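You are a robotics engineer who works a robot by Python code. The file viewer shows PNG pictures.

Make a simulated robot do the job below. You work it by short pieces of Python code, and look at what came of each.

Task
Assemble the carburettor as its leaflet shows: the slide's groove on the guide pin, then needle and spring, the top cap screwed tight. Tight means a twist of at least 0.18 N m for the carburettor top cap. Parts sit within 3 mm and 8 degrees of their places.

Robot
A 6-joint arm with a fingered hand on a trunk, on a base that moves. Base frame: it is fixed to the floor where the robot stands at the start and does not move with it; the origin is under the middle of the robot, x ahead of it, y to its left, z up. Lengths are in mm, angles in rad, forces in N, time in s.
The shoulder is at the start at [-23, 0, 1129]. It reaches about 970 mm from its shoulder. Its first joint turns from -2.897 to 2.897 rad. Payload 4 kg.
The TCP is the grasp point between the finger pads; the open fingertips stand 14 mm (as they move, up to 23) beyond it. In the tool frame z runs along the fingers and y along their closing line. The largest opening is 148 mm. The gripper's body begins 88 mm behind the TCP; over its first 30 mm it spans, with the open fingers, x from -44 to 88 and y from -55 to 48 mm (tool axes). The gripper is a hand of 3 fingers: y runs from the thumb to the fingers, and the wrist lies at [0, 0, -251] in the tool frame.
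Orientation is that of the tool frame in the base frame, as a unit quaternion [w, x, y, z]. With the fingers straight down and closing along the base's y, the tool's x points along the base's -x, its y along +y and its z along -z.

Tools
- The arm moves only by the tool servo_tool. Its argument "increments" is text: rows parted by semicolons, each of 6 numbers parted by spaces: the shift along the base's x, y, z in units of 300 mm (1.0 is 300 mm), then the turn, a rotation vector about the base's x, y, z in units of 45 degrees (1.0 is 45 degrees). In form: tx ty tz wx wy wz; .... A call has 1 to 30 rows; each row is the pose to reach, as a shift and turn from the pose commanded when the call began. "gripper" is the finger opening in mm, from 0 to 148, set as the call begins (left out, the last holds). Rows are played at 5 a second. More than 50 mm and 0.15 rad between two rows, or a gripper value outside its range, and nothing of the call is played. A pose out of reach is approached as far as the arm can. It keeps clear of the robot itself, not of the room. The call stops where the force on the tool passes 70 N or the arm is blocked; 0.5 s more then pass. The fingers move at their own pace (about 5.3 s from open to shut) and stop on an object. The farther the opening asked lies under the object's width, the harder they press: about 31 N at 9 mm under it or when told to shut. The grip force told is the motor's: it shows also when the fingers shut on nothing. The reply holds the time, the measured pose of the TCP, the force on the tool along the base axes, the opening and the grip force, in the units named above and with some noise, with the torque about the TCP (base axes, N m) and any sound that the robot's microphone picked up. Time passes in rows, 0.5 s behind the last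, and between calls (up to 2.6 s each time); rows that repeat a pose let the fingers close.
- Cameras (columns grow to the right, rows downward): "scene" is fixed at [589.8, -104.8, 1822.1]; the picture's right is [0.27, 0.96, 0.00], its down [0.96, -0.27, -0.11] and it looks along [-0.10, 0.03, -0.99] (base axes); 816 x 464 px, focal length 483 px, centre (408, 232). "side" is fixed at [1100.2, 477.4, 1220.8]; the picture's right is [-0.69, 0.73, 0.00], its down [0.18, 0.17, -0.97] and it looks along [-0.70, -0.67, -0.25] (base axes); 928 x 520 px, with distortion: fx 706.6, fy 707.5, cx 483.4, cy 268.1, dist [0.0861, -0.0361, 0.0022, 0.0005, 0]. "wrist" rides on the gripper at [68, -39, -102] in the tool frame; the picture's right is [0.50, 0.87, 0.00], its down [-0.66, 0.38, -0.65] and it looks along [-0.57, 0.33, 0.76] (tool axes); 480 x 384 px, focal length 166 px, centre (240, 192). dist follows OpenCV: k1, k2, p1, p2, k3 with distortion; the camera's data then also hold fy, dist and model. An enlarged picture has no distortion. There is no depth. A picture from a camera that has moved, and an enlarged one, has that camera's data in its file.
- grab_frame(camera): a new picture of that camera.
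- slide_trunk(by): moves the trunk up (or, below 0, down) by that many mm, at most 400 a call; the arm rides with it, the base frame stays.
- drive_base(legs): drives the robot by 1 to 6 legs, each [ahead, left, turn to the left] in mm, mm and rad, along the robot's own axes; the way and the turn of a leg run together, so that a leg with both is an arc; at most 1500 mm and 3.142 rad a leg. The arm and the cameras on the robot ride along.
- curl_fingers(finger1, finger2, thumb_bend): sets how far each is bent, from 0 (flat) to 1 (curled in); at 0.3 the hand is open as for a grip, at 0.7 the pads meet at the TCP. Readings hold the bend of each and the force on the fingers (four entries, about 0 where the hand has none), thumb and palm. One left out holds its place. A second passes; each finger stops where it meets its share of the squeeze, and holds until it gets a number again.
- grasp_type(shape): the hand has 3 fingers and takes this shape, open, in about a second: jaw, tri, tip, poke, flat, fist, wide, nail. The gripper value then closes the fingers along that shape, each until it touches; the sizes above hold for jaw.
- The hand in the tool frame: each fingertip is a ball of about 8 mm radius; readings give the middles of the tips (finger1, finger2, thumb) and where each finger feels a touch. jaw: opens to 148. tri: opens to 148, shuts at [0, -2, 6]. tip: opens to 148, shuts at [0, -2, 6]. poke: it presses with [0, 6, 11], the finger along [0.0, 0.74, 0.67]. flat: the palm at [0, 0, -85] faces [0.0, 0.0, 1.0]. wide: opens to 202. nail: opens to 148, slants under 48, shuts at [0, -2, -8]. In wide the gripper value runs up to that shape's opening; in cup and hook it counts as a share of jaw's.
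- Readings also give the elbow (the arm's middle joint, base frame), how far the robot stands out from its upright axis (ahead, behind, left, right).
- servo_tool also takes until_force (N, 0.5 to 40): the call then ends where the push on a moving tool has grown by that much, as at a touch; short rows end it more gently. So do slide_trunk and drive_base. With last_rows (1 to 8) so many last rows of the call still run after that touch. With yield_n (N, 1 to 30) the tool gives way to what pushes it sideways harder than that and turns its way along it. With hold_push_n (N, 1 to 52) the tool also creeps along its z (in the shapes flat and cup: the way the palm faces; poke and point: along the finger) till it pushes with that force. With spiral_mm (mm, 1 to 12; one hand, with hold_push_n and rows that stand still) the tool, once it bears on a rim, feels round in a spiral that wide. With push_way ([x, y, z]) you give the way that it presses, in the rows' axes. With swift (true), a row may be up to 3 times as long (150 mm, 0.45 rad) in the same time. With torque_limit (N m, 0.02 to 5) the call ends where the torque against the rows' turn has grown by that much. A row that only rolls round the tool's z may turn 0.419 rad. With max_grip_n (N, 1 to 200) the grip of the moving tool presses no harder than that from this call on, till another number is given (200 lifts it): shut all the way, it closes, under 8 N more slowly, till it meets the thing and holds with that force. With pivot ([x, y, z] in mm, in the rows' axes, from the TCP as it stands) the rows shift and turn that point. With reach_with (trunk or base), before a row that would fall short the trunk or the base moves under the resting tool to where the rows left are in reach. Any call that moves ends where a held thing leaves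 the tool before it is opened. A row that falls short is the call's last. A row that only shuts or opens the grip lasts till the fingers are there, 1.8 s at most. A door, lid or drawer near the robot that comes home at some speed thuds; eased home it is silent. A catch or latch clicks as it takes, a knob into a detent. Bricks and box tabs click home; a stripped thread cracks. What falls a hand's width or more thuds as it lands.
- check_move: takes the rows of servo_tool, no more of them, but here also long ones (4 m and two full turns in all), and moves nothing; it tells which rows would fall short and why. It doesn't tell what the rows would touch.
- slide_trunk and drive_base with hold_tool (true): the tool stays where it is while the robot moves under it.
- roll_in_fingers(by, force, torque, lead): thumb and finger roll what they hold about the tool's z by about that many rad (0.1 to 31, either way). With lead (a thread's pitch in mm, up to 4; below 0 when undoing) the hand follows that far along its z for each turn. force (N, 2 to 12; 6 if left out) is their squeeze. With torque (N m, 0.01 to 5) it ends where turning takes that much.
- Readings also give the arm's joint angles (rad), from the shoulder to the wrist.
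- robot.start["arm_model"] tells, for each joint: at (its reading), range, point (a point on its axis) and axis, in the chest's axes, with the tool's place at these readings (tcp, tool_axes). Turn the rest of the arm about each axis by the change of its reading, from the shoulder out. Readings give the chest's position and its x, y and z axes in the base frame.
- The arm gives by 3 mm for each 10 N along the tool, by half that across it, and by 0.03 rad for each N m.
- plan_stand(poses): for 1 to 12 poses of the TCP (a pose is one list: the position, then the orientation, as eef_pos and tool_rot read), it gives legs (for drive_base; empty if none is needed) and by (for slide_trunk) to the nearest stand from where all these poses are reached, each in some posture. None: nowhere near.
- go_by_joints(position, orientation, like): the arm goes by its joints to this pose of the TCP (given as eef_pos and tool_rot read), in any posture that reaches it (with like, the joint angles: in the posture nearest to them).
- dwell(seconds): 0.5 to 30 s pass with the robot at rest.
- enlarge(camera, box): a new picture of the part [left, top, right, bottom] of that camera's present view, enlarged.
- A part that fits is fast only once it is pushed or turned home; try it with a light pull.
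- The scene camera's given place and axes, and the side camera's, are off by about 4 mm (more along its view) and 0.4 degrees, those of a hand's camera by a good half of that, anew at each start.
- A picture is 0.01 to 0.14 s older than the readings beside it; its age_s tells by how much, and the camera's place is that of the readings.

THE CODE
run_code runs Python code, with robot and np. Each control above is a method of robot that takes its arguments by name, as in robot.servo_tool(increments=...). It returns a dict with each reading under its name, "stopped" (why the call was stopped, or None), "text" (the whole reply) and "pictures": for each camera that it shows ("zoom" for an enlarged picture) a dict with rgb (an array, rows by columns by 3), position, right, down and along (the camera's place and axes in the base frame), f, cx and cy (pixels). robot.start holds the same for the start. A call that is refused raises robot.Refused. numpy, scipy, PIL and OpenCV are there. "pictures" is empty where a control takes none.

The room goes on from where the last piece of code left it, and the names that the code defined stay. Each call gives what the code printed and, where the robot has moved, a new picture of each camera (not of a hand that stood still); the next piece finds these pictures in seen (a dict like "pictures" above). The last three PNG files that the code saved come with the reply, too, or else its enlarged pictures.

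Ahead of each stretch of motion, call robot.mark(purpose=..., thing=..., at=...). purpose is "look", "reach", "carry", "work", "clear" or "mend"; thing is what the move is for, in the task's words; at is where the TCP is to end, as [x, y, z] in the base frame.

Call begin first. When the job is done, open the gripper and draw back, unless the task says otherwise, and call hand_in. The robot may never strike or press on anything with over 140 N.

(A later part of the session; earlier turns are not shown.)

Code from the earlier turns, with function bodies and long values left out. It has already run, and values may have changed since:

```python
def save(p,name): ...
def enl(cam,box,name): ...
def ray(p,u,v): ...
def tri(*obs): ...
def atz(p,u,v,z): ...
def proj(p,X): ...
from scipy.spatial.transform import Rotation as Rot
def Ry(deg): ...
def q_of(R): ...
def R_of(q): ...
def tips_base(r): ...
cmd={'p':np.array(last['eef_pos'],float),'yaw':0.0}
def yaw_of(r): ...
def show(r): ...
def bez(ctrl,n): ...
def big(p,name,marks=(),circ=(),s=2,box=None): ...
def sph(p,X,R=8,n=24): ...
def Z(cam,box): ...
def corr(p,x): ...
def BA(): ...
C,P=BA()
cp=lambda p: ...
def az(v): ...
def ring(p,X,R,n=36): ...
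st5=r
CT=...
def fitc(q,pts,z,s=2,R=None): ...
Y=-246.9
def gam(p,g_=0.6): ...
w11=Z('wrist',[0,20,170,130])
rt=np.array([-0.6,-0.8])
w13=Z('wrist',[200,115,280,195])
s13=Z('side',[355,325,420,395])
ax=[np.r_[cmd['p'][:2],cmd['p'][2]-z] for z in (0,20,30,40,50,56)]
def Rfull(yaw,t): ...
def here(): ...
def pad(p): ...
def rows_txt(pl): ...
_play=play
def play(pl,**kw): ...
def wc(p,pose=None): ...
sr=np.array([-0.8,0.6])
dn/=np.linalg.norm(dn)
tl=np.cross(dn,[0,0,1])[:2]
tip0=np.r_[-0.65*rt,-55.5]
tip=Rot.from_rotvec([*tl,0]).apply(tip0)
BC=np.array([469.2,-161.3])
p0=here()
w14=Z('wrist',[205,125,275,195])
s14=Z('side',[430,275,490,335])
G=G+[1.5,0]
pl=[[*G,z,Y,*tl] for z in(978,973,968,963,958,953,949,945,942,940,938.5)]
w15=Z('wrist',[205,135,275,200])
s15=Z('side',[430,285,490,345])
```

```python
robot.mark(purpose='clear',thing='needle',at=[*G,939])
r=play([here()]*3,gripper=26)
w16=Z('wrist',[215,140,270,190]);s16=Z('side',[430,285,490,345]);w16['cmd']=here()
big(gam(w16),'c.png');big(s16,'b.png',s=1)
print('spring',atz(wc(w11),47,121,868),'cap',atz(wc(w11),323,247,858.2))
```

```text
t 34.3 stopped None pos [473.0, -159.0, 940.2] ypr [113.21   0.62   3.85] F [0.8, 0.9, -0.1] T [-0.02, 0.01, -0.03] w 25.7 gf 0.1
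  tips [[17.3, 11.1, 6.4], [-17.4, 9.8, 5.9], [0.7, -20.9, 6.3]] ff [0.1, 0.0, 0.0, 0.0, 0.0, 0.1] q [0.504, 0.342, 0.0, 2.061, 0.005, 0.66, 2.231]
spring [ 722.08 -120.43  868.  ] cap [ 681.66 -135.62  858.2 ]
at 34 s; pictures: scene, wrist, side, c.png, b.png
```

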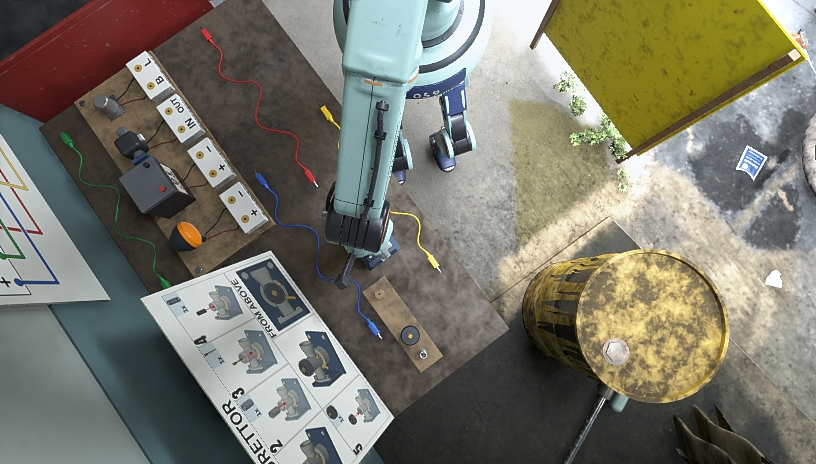

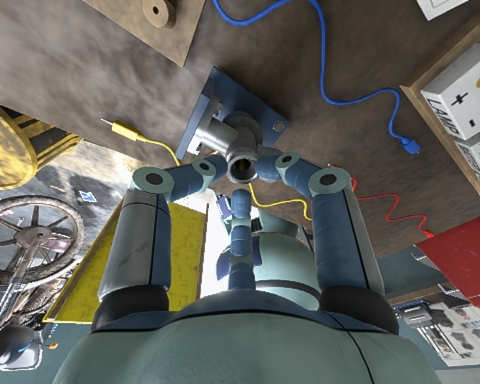

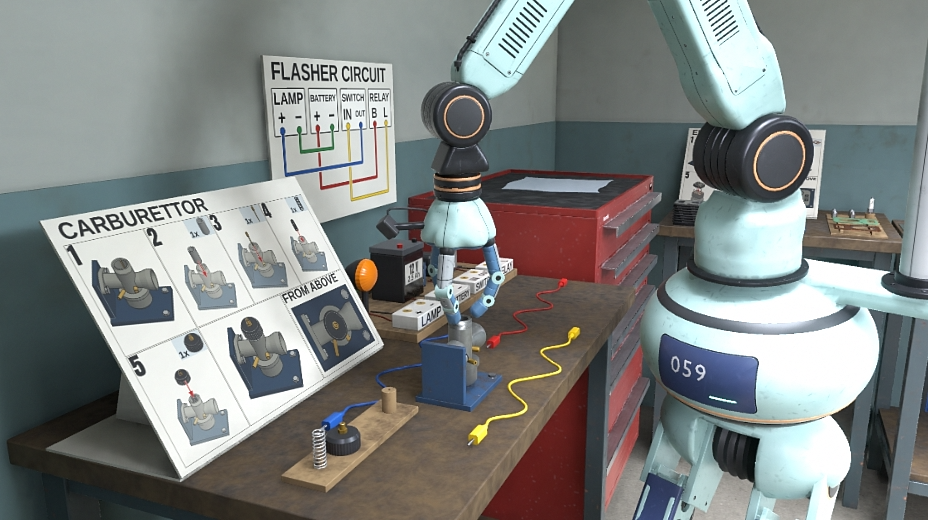

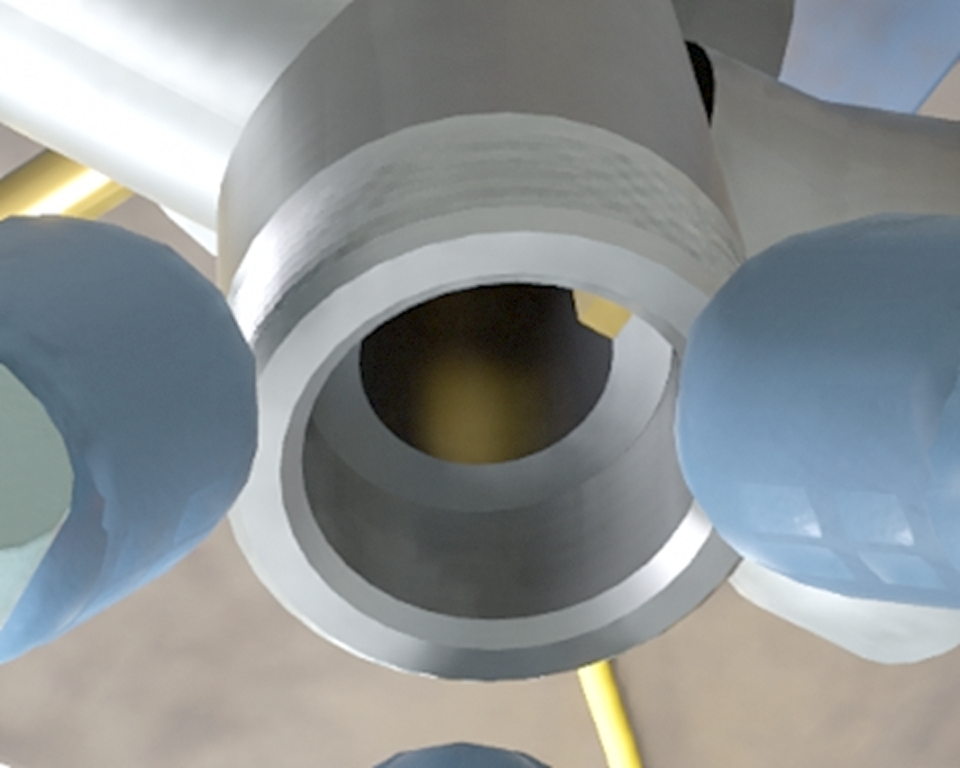

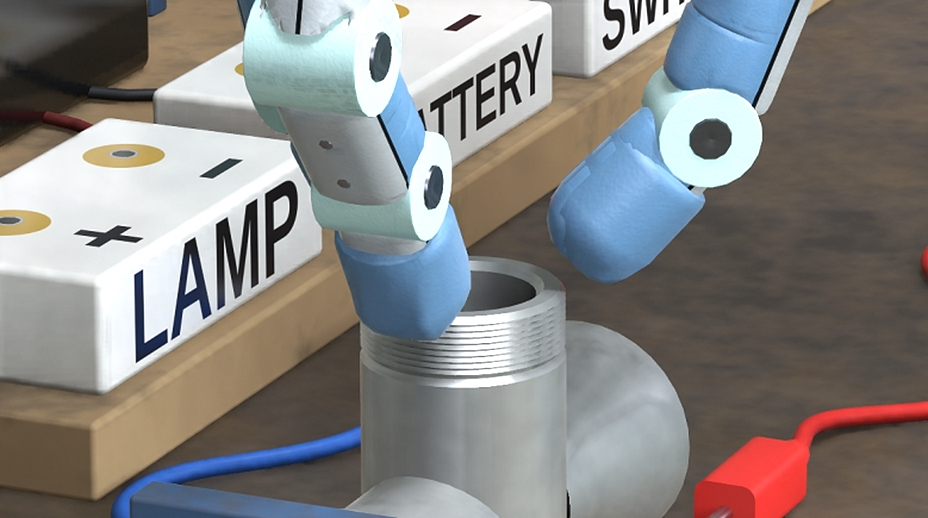

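```python
SP=np.array([722.0,-120.9]);p0=here();Y2=-140
robot.mark(purpose='reach',thing='spring',at=[*SP,867.5])
pl=bez([[p0[0]+15,p0[1],970,Y+10,0,0],[*SP,975,Y2-15,0,0],[*SP,935,Y2,0,0],[*SP,867.5,Y2,0,0]],27);print(pl[:,:4])
r=play(pl,gripper=28)
w17=Z('wrist',[205,135,275,200]);s17=Z('side',[285,405,355,475]);w17['cmd']=here();s17['cam']='side';g2=Z('scene',[352,221,380,245])
ax=[np.r_[cmd['p'][:2],z] for z in (868,828)]
big(w17,'c.png',[proj(wc(w17),x) for x in ax]);big(s17,'b.png',[proj(cp(s17),x) for x in ax],s=1);big(gam(g2,0.7),'a.png',s=1)
```

```text
max step 20.549268846791684 0.14070946376292653
[[ 474.94 -159.57  940.42 -246.17]
 [ 477.49 -159.34  942.84 -244.92]
 [ 481.87 -158.83  945.6  -242.96]
 [ 488.54 -157.95  948.54 -240.15]
 [ 497.82 -156.64  951.5  -236.39]
 [ 509.81 -154.88  954.3  -231.63]
 [ 524.41 -152.68  956.76 -225.91]
 [ 541.29 -150.07  958.72 -219.32]
 [ 559.97 -147.15  960.02 -212.02]
 [ 579.81 -144.    960.53 -204.23]
 [ 600.09 -140.76  960.14 -196.17]
 [ 620.11 -137.54  958.76 -188.11]
 [ 639.17 -134.46  956.35 -180.29]
 [ 656.69 -131.61  952.89 -172.92]
 [ 672.23 -129.08  948.41 -166.18]
 [ 685.49 -126.91  942.98 -160.22]
 [ 696.36 -125.13  936.7  -155.11]
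 [ 704.89 -123.72  929.69 -150.87]
 [ 711.24 -122.68  922.14 -147.5 ]
 [ 715.71 -121.94  914.23 -144.91]
 [ 718.64 -121.46  906.17 -143.02]
 [ 720.4  -121.16  898.19 -141.72]
 [ 721.36 -121.01  890.52 -140.88]
 [ 721.8  -120.93  883.39 -140.38]
 [ 721.96 -120.91  877.03 -140.13]
 [ 722.   -120.9   871.66 -140.02]
 [ 722.   -120.9   867.5  -140.  ]]
t 40.1 stopped None pos [721.7, -121.3, 870.7] ypr [-140.01   -0.22   -0.08] F [-0.2, 0.5, -0.5] T [0.0, 0.02, 0.03] w 27.5 gf 0.0
  tips [[19.2, 10.7, 5.7], [-19.3, 10.2, 6.0], [0.1, -21.6, 5.2]] ff [0.0, 0.0, 0.0, 0.1, 0.0, 0.0] q [0.276, 0.894, 0.0, 1.182, 0.038, 0.946, 0.576]
at 40 s; pictures: scene, wrist, side, c.png, b.png, a.png
```

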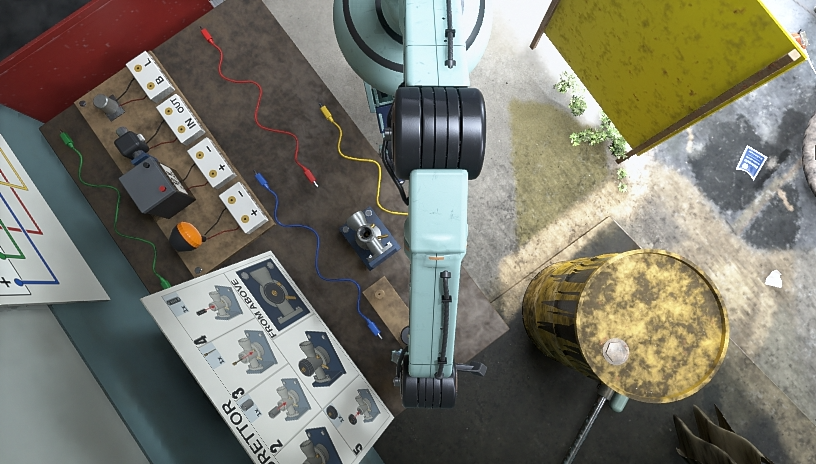

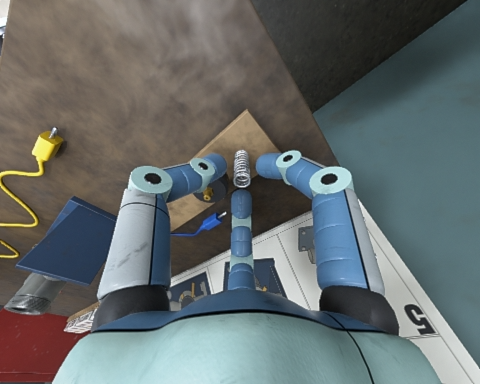

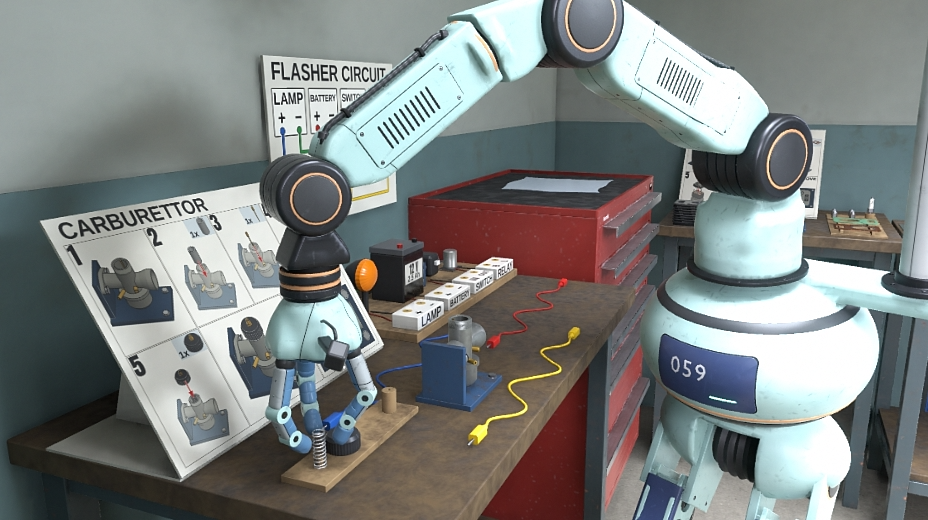

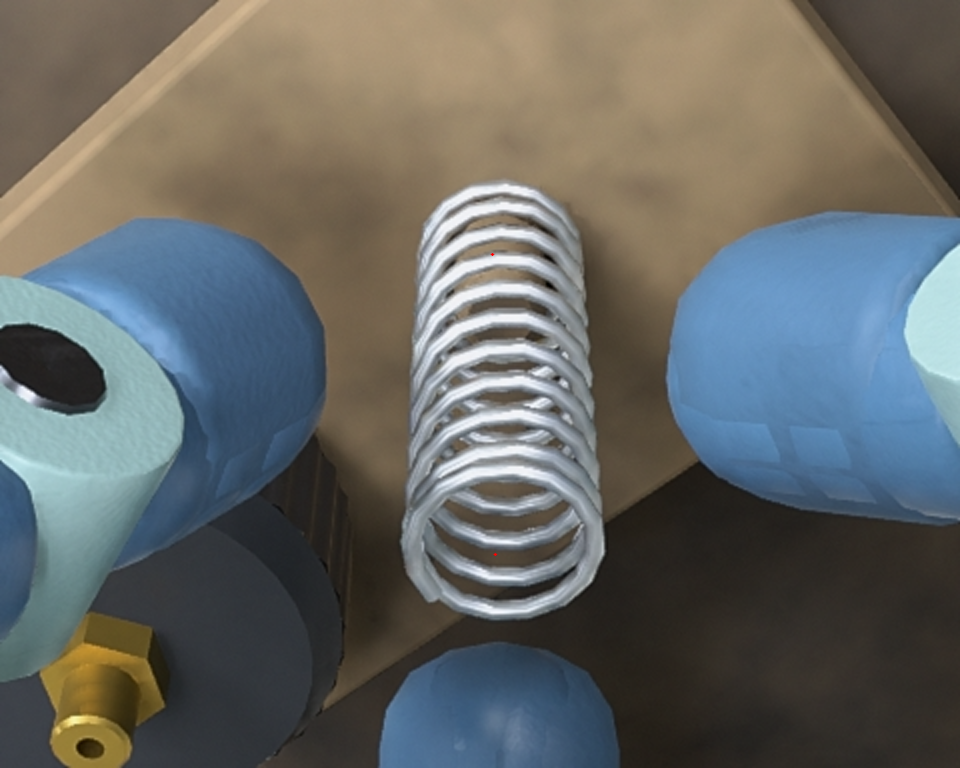

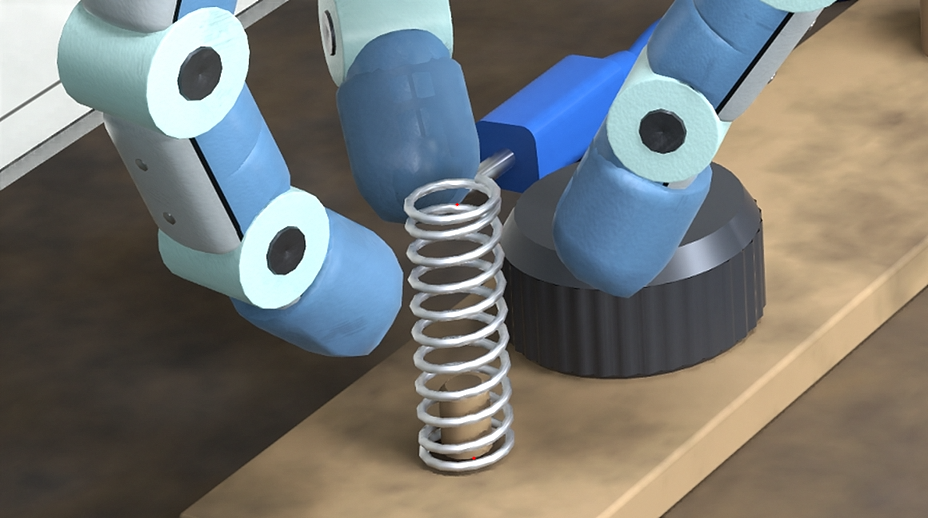

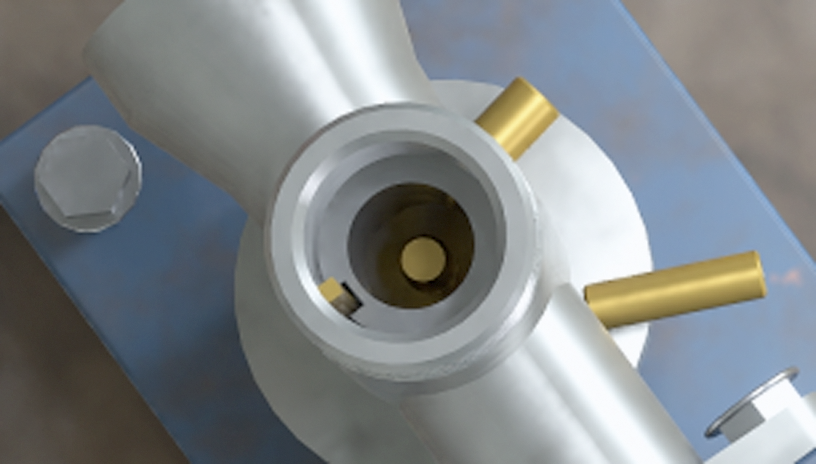

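```python
p0=here();p0[:2]+=[0.5,0.1];p0[2]=867
r=play([p0]*5,gripper=0,max_grip_n=7)
w18=Z('wrist',[205,135,275,200]);s18=Z('side',[285,405,355,475]);w18['cmd']=here()
big(w18,'c.png');big(s18,'b.png',s=1);print(r.get('touch'))
```

```text
t 42.1 stopped None pos [722.1, -121.6, 868.1] ypr [-140.01   -0.22   -0.08] F [0.1, 0.6, 0.7] T [0.01, 0.01, -0.06] w 10.8 gf 6.5
  tips [[12.0, 7.6, 5.0], [-9.3, 5.0, 6.4], [0.6, -12.0, 4.9]] ff [6.5, 6.4, 0.0, 0.1, 5.7, 0.1] q [0.276, 0.895, 0.0, 1.182, 0.038, 0.944, 0.576]
[[6.2, 4.1, 4.1], [-4.7, 2.2, 6.4], [1.9, -7.1, 4.6]]
at 42 s; pictures: scene, wrist, side, c.png, b.png
```

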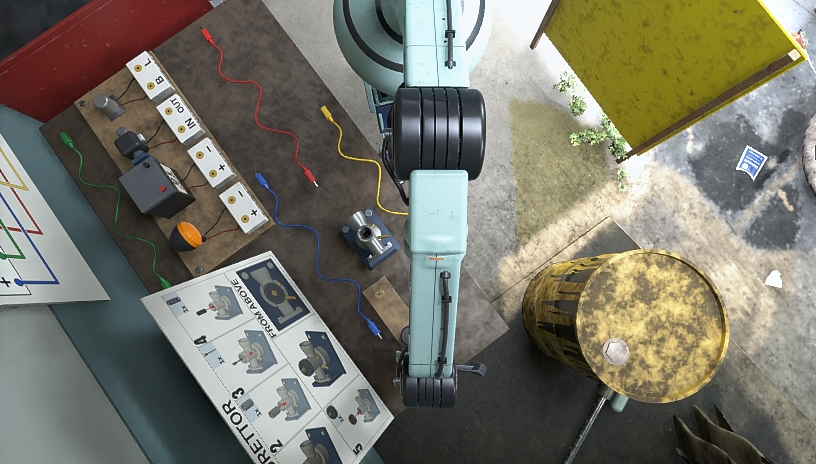

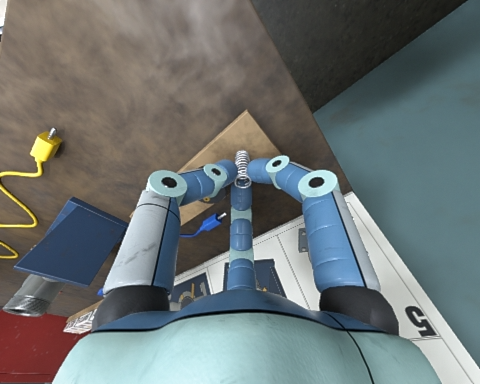

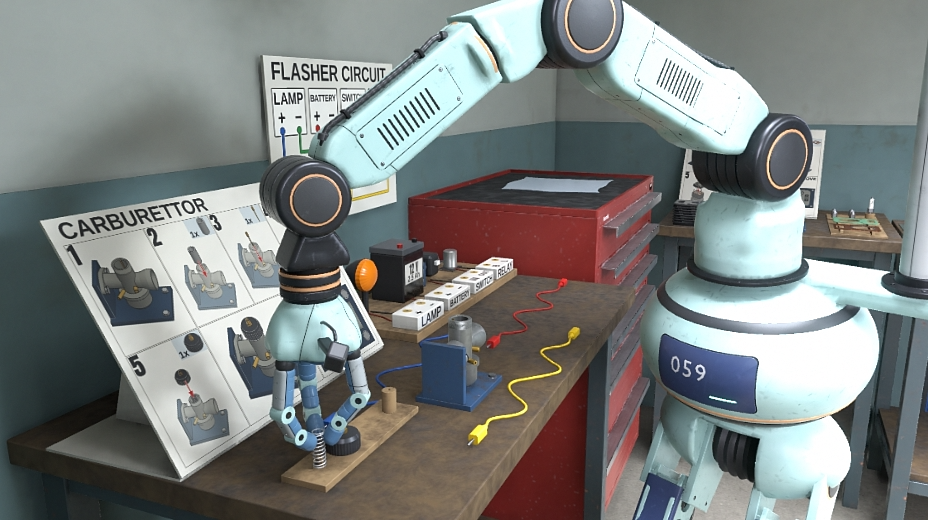

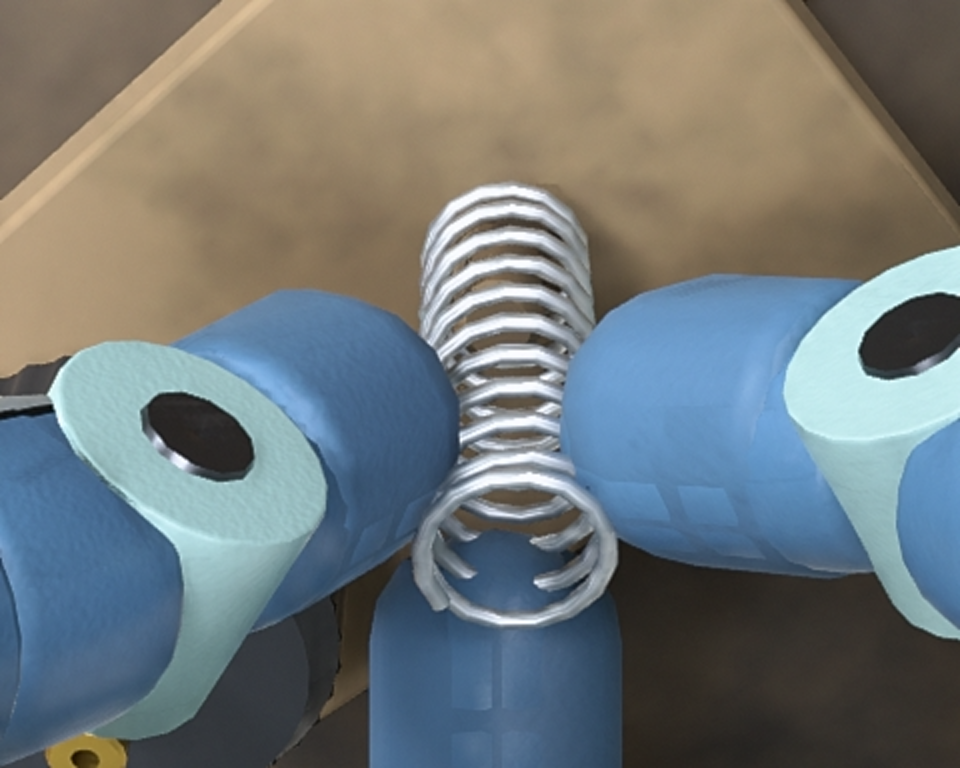

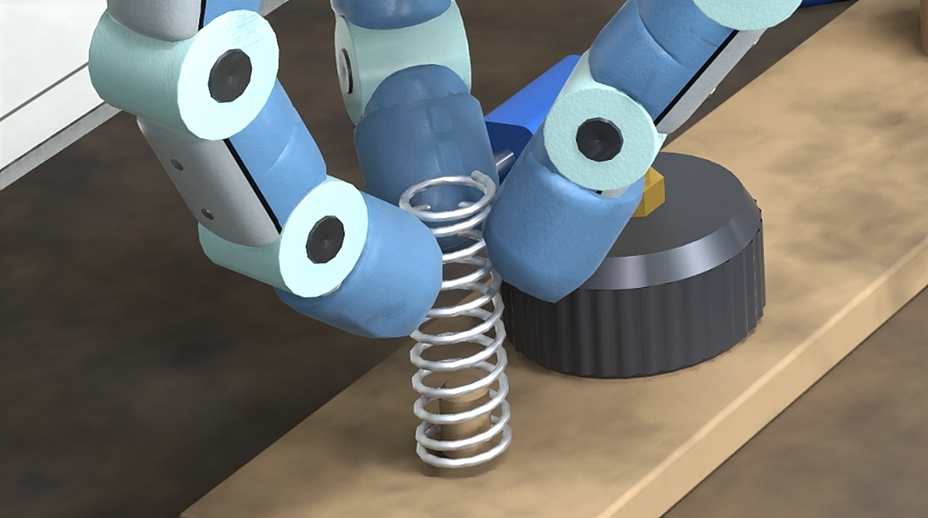

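```python
p0=here();Y3=-55;G=np.array([470.0,-163.0])
robot.mark(purpose='carry',thing='spring',at=[*G,939])
pl=[[*p0[:2],872,Y2],[*p0[:2],882,Y2],[*p0[:2],897,Y2]]
nn=21
for i in range(1,nn+1):
    s=np.clip(i/(nn-2),0,1);s=3*s*s-2*s**3
    z=np.interp(i,[0,1,2,3,5,7,10,17,21],[897,914,930,943,962,974,981,979,966])
    pl.append([*(p0[:2]+(G-p0[:2])*s),z,Y2+(Y3-Y2)*s])
r=play(pl)
w19=Z('wrist',[205,128,275,195]);s19=Z('side',[430,275,490,335]);w19['cmd']=here()
big(w19,'c.png');big(s19,'b.png',s=1)
```

```text
t 47.2 stopped None pos [470.3, -163.7, 968.0] ypr [-55.03   0.05  -0.15] F [0.3, 0.9, 0.2] T [0.01, -0.01, -0.02] w 10.0 gf 7.1
  tips [[11.8, 6.9, 7.2], [-10.0, 5.1, 6.1], [0.6, -12.0, 4.9]] ff [6.6, 5.6, 0.0, 0.1, 5.9, 0.0] q [0.553, 0.274, 0.0, 2.073, 0.101, 0.689, -1.239]
at 47 s; pictures: scene, wrist, side, c.png, b.png
```

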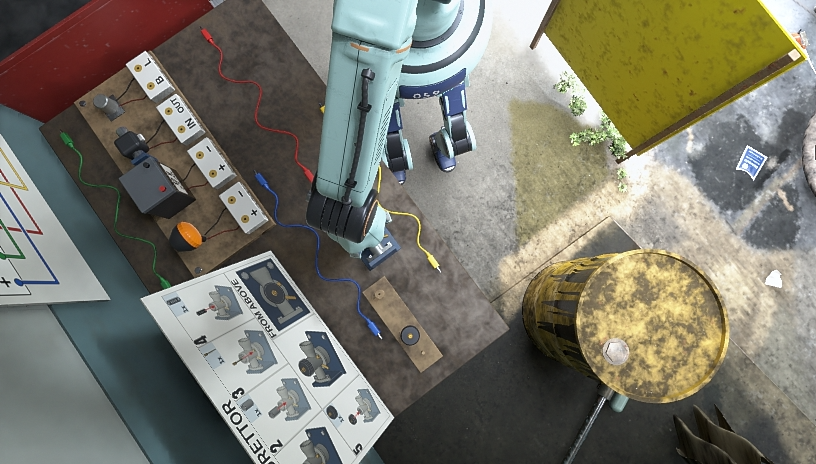

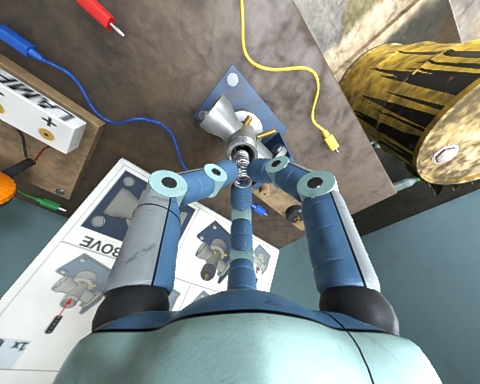

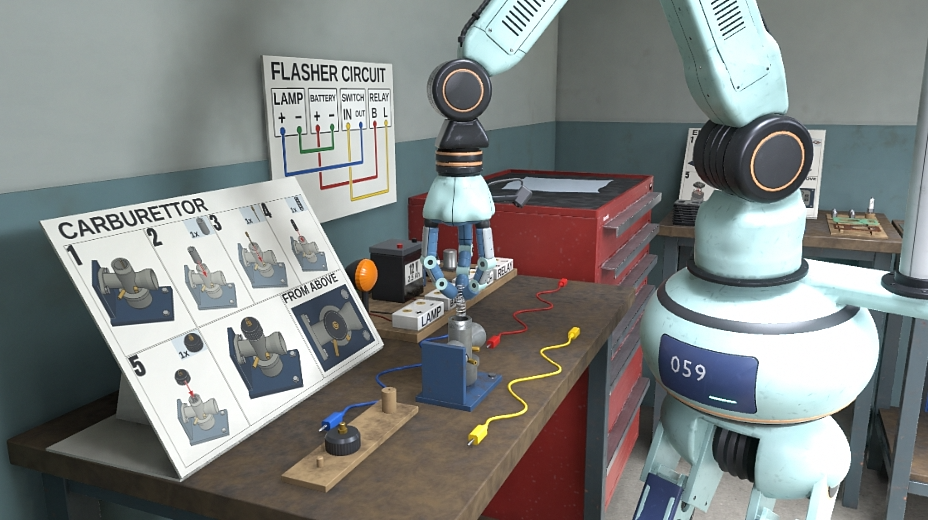

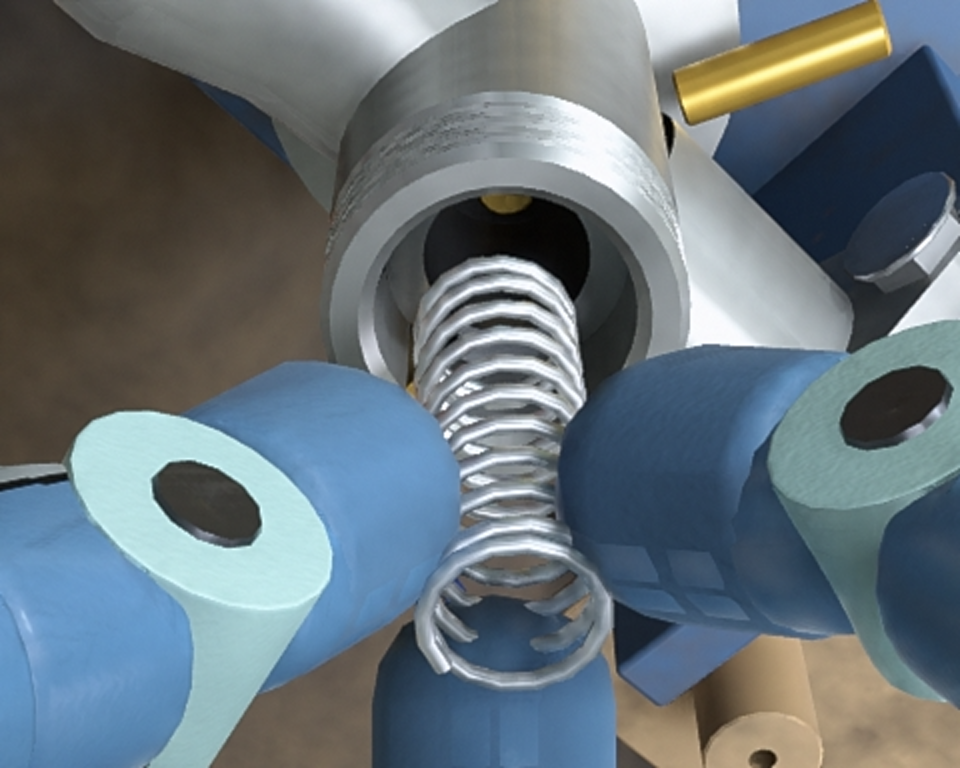

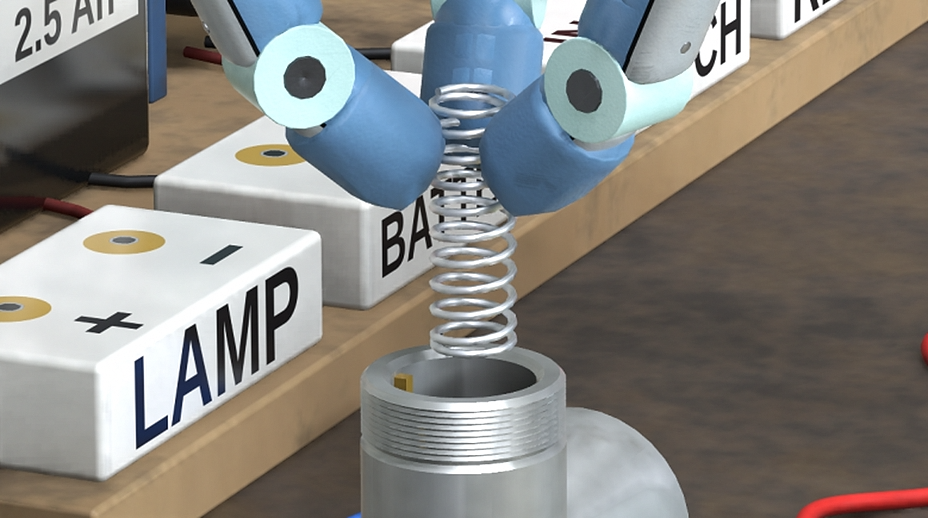

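```python
G=G+[2.4,-0.1]
r=play([[*G,z,Y3] for z in(963,958,953,950.5)],until_force=3)
w20=Z('wrist',[205,128,275,195]);s20=Z('side',[430,275,490,335]);w20['cmd']=here()
big(gam(w20,0.7),'c.png');big(s20,'b.png',s=1)
```

```text
t 48.5 stopped None pos [472.1, -163.7, 952.2] ypr [-55.03   0.05  -0.15] F [0.1, 0.5, 0.2] T [-0.02, 0.01, 0.0] w 10.5 gf 7.0
  tips [[12.3, 6.9, 4.8], [-10.0, 5.1, 6.1], [0.6, -12.0, 4.9]] ff [6.8, 5.9, 0.1, 0.0, 6.1, 0.1] q [0.546, 0.309, 0.0, 2.077, 0.105, 0.651, -1.237]
at 49 s; pictures: scene, wrist, side, c.png, b.png
```

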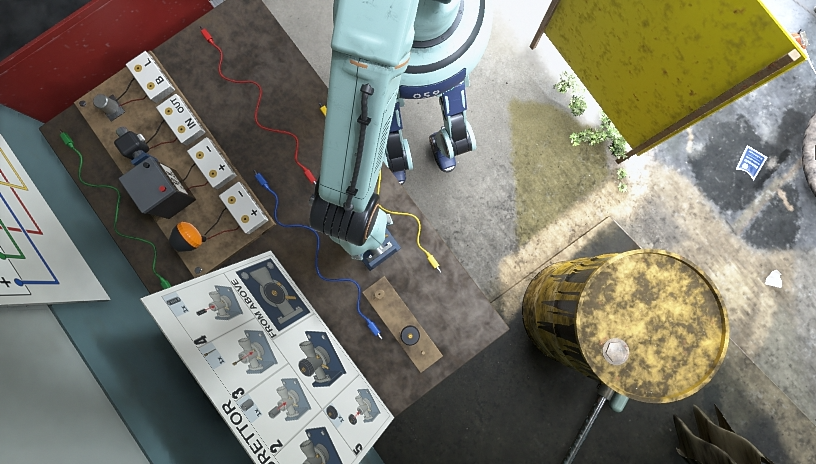

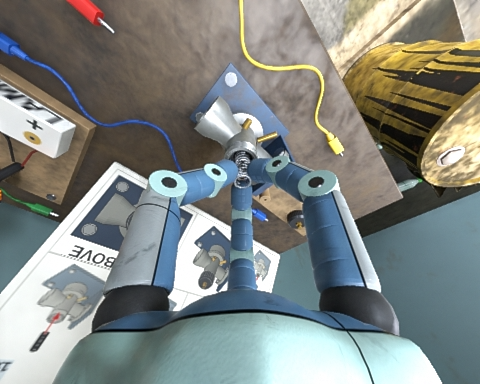

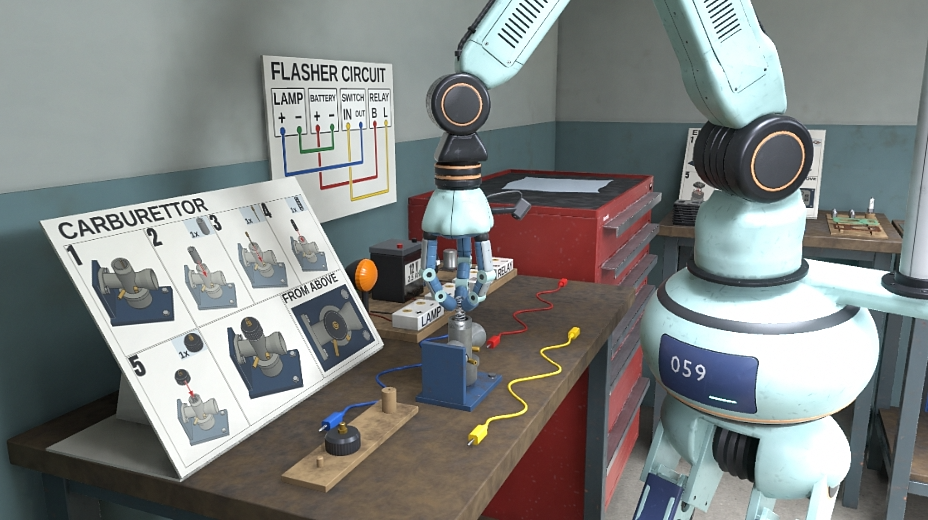

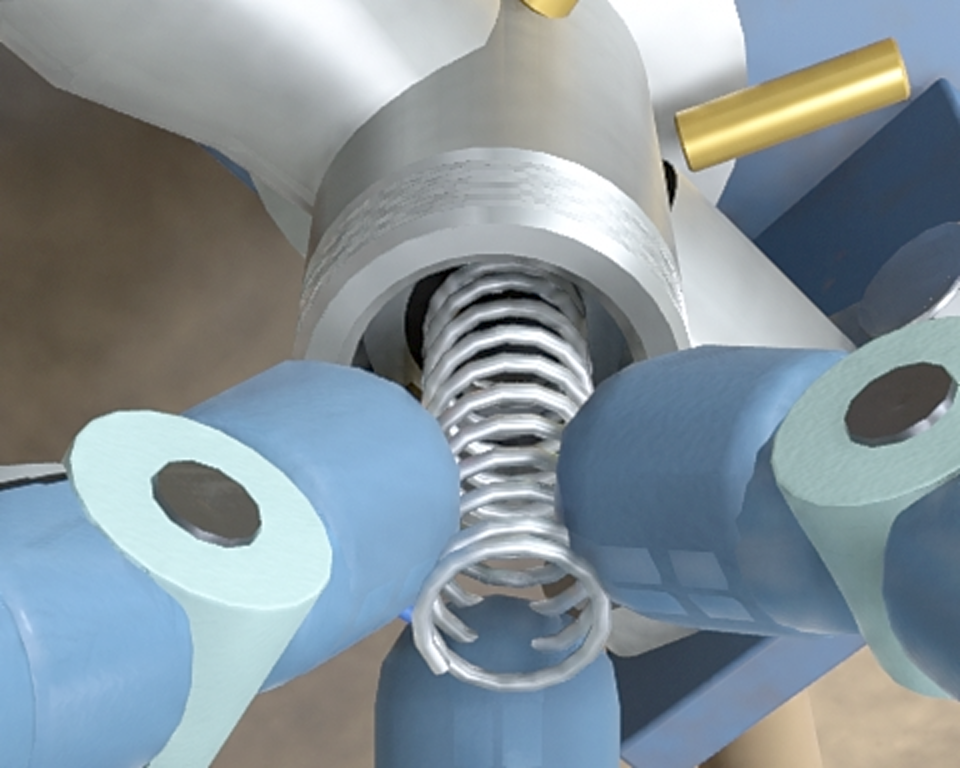

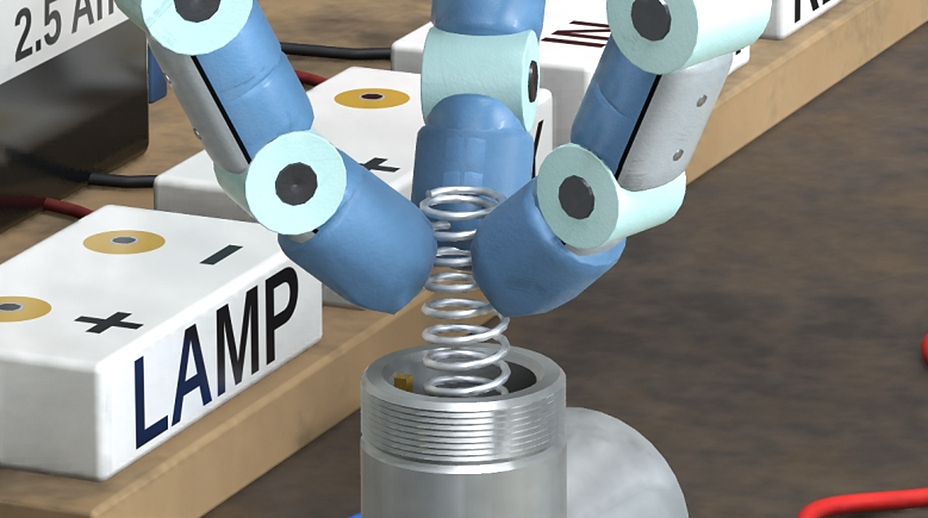

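```python
G=G+[-0.05,-0.8]
r=play([[*G,z,Y3] for z in(950,949,947.5,946,943,940.5,938.5)],until_force=3)
w21=Z('wrist',[205,128,275,195]);s21=Z('side',[430,285,490,345]);w21['cmd']=here()
big(gam(w21,0.7),'c.png');big(s21,'b.png',s=1)
```

```text
t 50.3 stopped None pos [472.9, -163.8, 940.0] ypr [-55.03   0.05  -0.15] F [-0.4, -0.1, 0.0] T [0.02, -0.01, 0.01] w 10.5 gf 7.5
  tips [[12.3, 6.9, 4.8], [-10.0, 5.1, 6.1], [0.6, -12.0, 4.9]] ff [6.9, 5.6, 0.0, 0.1, 6.4, 0.0] q [0.546, 0.333, 0.0, 2.082, 0.11, 0.621, -1.243]
at 50 s; pictures: scene, wrist, side, c.png, b.png
```

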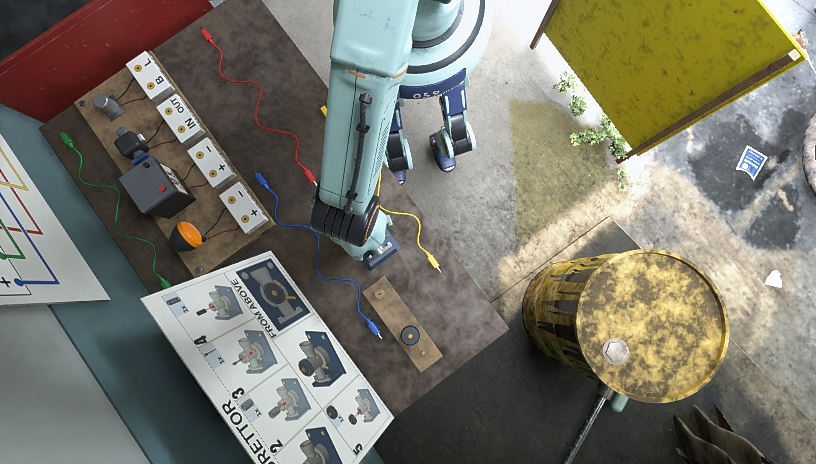

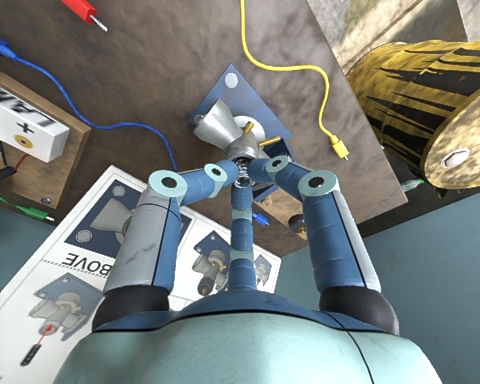

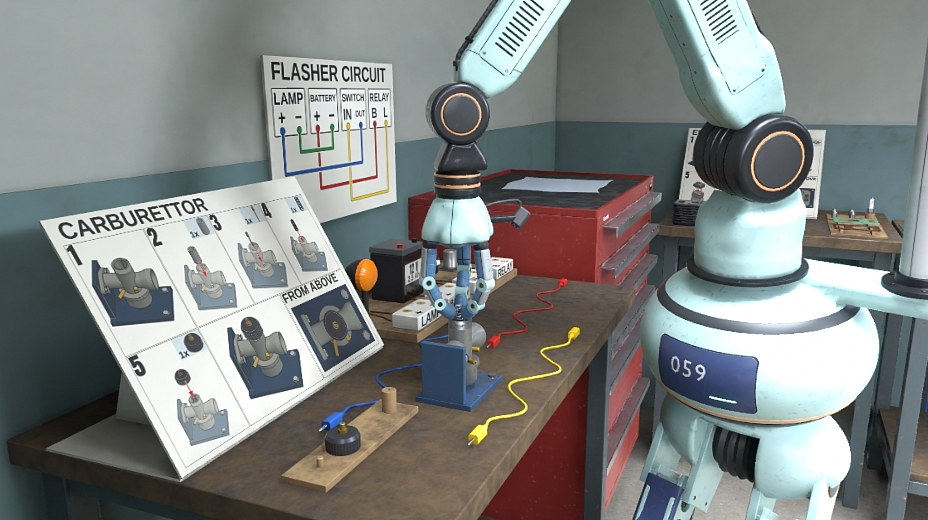

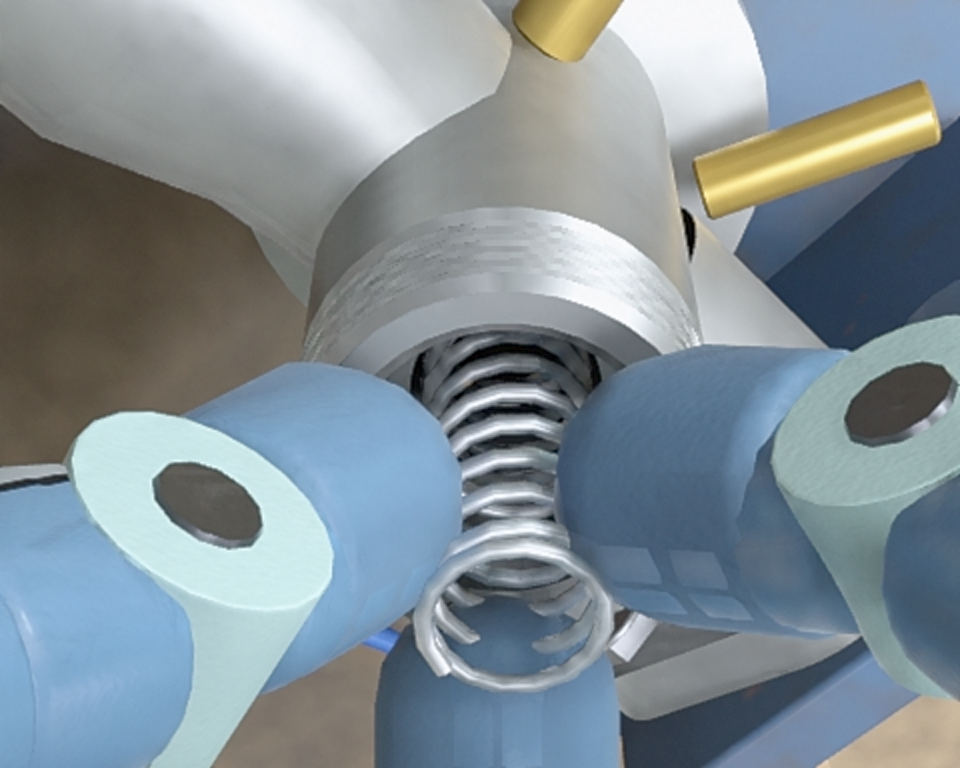

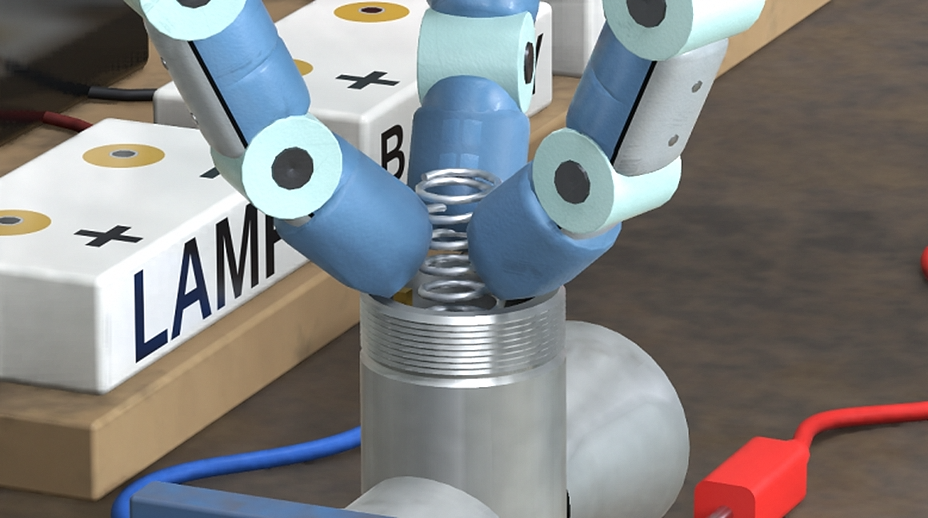

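```python
robot.mark(purpose='clear',thing='spring',at=[*G,939])
r=play([here()]*3,gripper=30)
w22=Z('wrist',[210,138,275,195]);s22=Z('side',[430,285,490,345]);w22['cmd']=here();s23=Z('side',[315,412,372,465]);s23['cam']='side'
big(gam(w22,0.7),'c.png');big(s22,'b.png',s=1)
c0=P['cap top'][:2]
big(s23,'a.png',ring(cp(s23),[*c0,828],19)+ring(cp(s23),[*c0,843],19)+ring(cp(s23),[*c0,847],17),s=1)
```

```text
t 51.7 stopped None pos [472.9, -163.8, 940.1] ypr [-55.03   0.05  -0.15] F [-0.6, 0.2, 0.5] T [-0.01, -0.02, 0.01] w 30.4 gf 0.0
  tips [[19.6, 11.3, 6.3], [-21.0, 11.4, 6.1], [-0.1, -22.0, 5.9]] ff [0.0, 0.0, 0.0, 0.0, 0.1, 0.1] q [0.546, 0.333, 0.0, 2.082, 0.11, 0.623, -1.243]
at 52 s; pictures: scene, wrist, side, c.png, b.png, a.png
```

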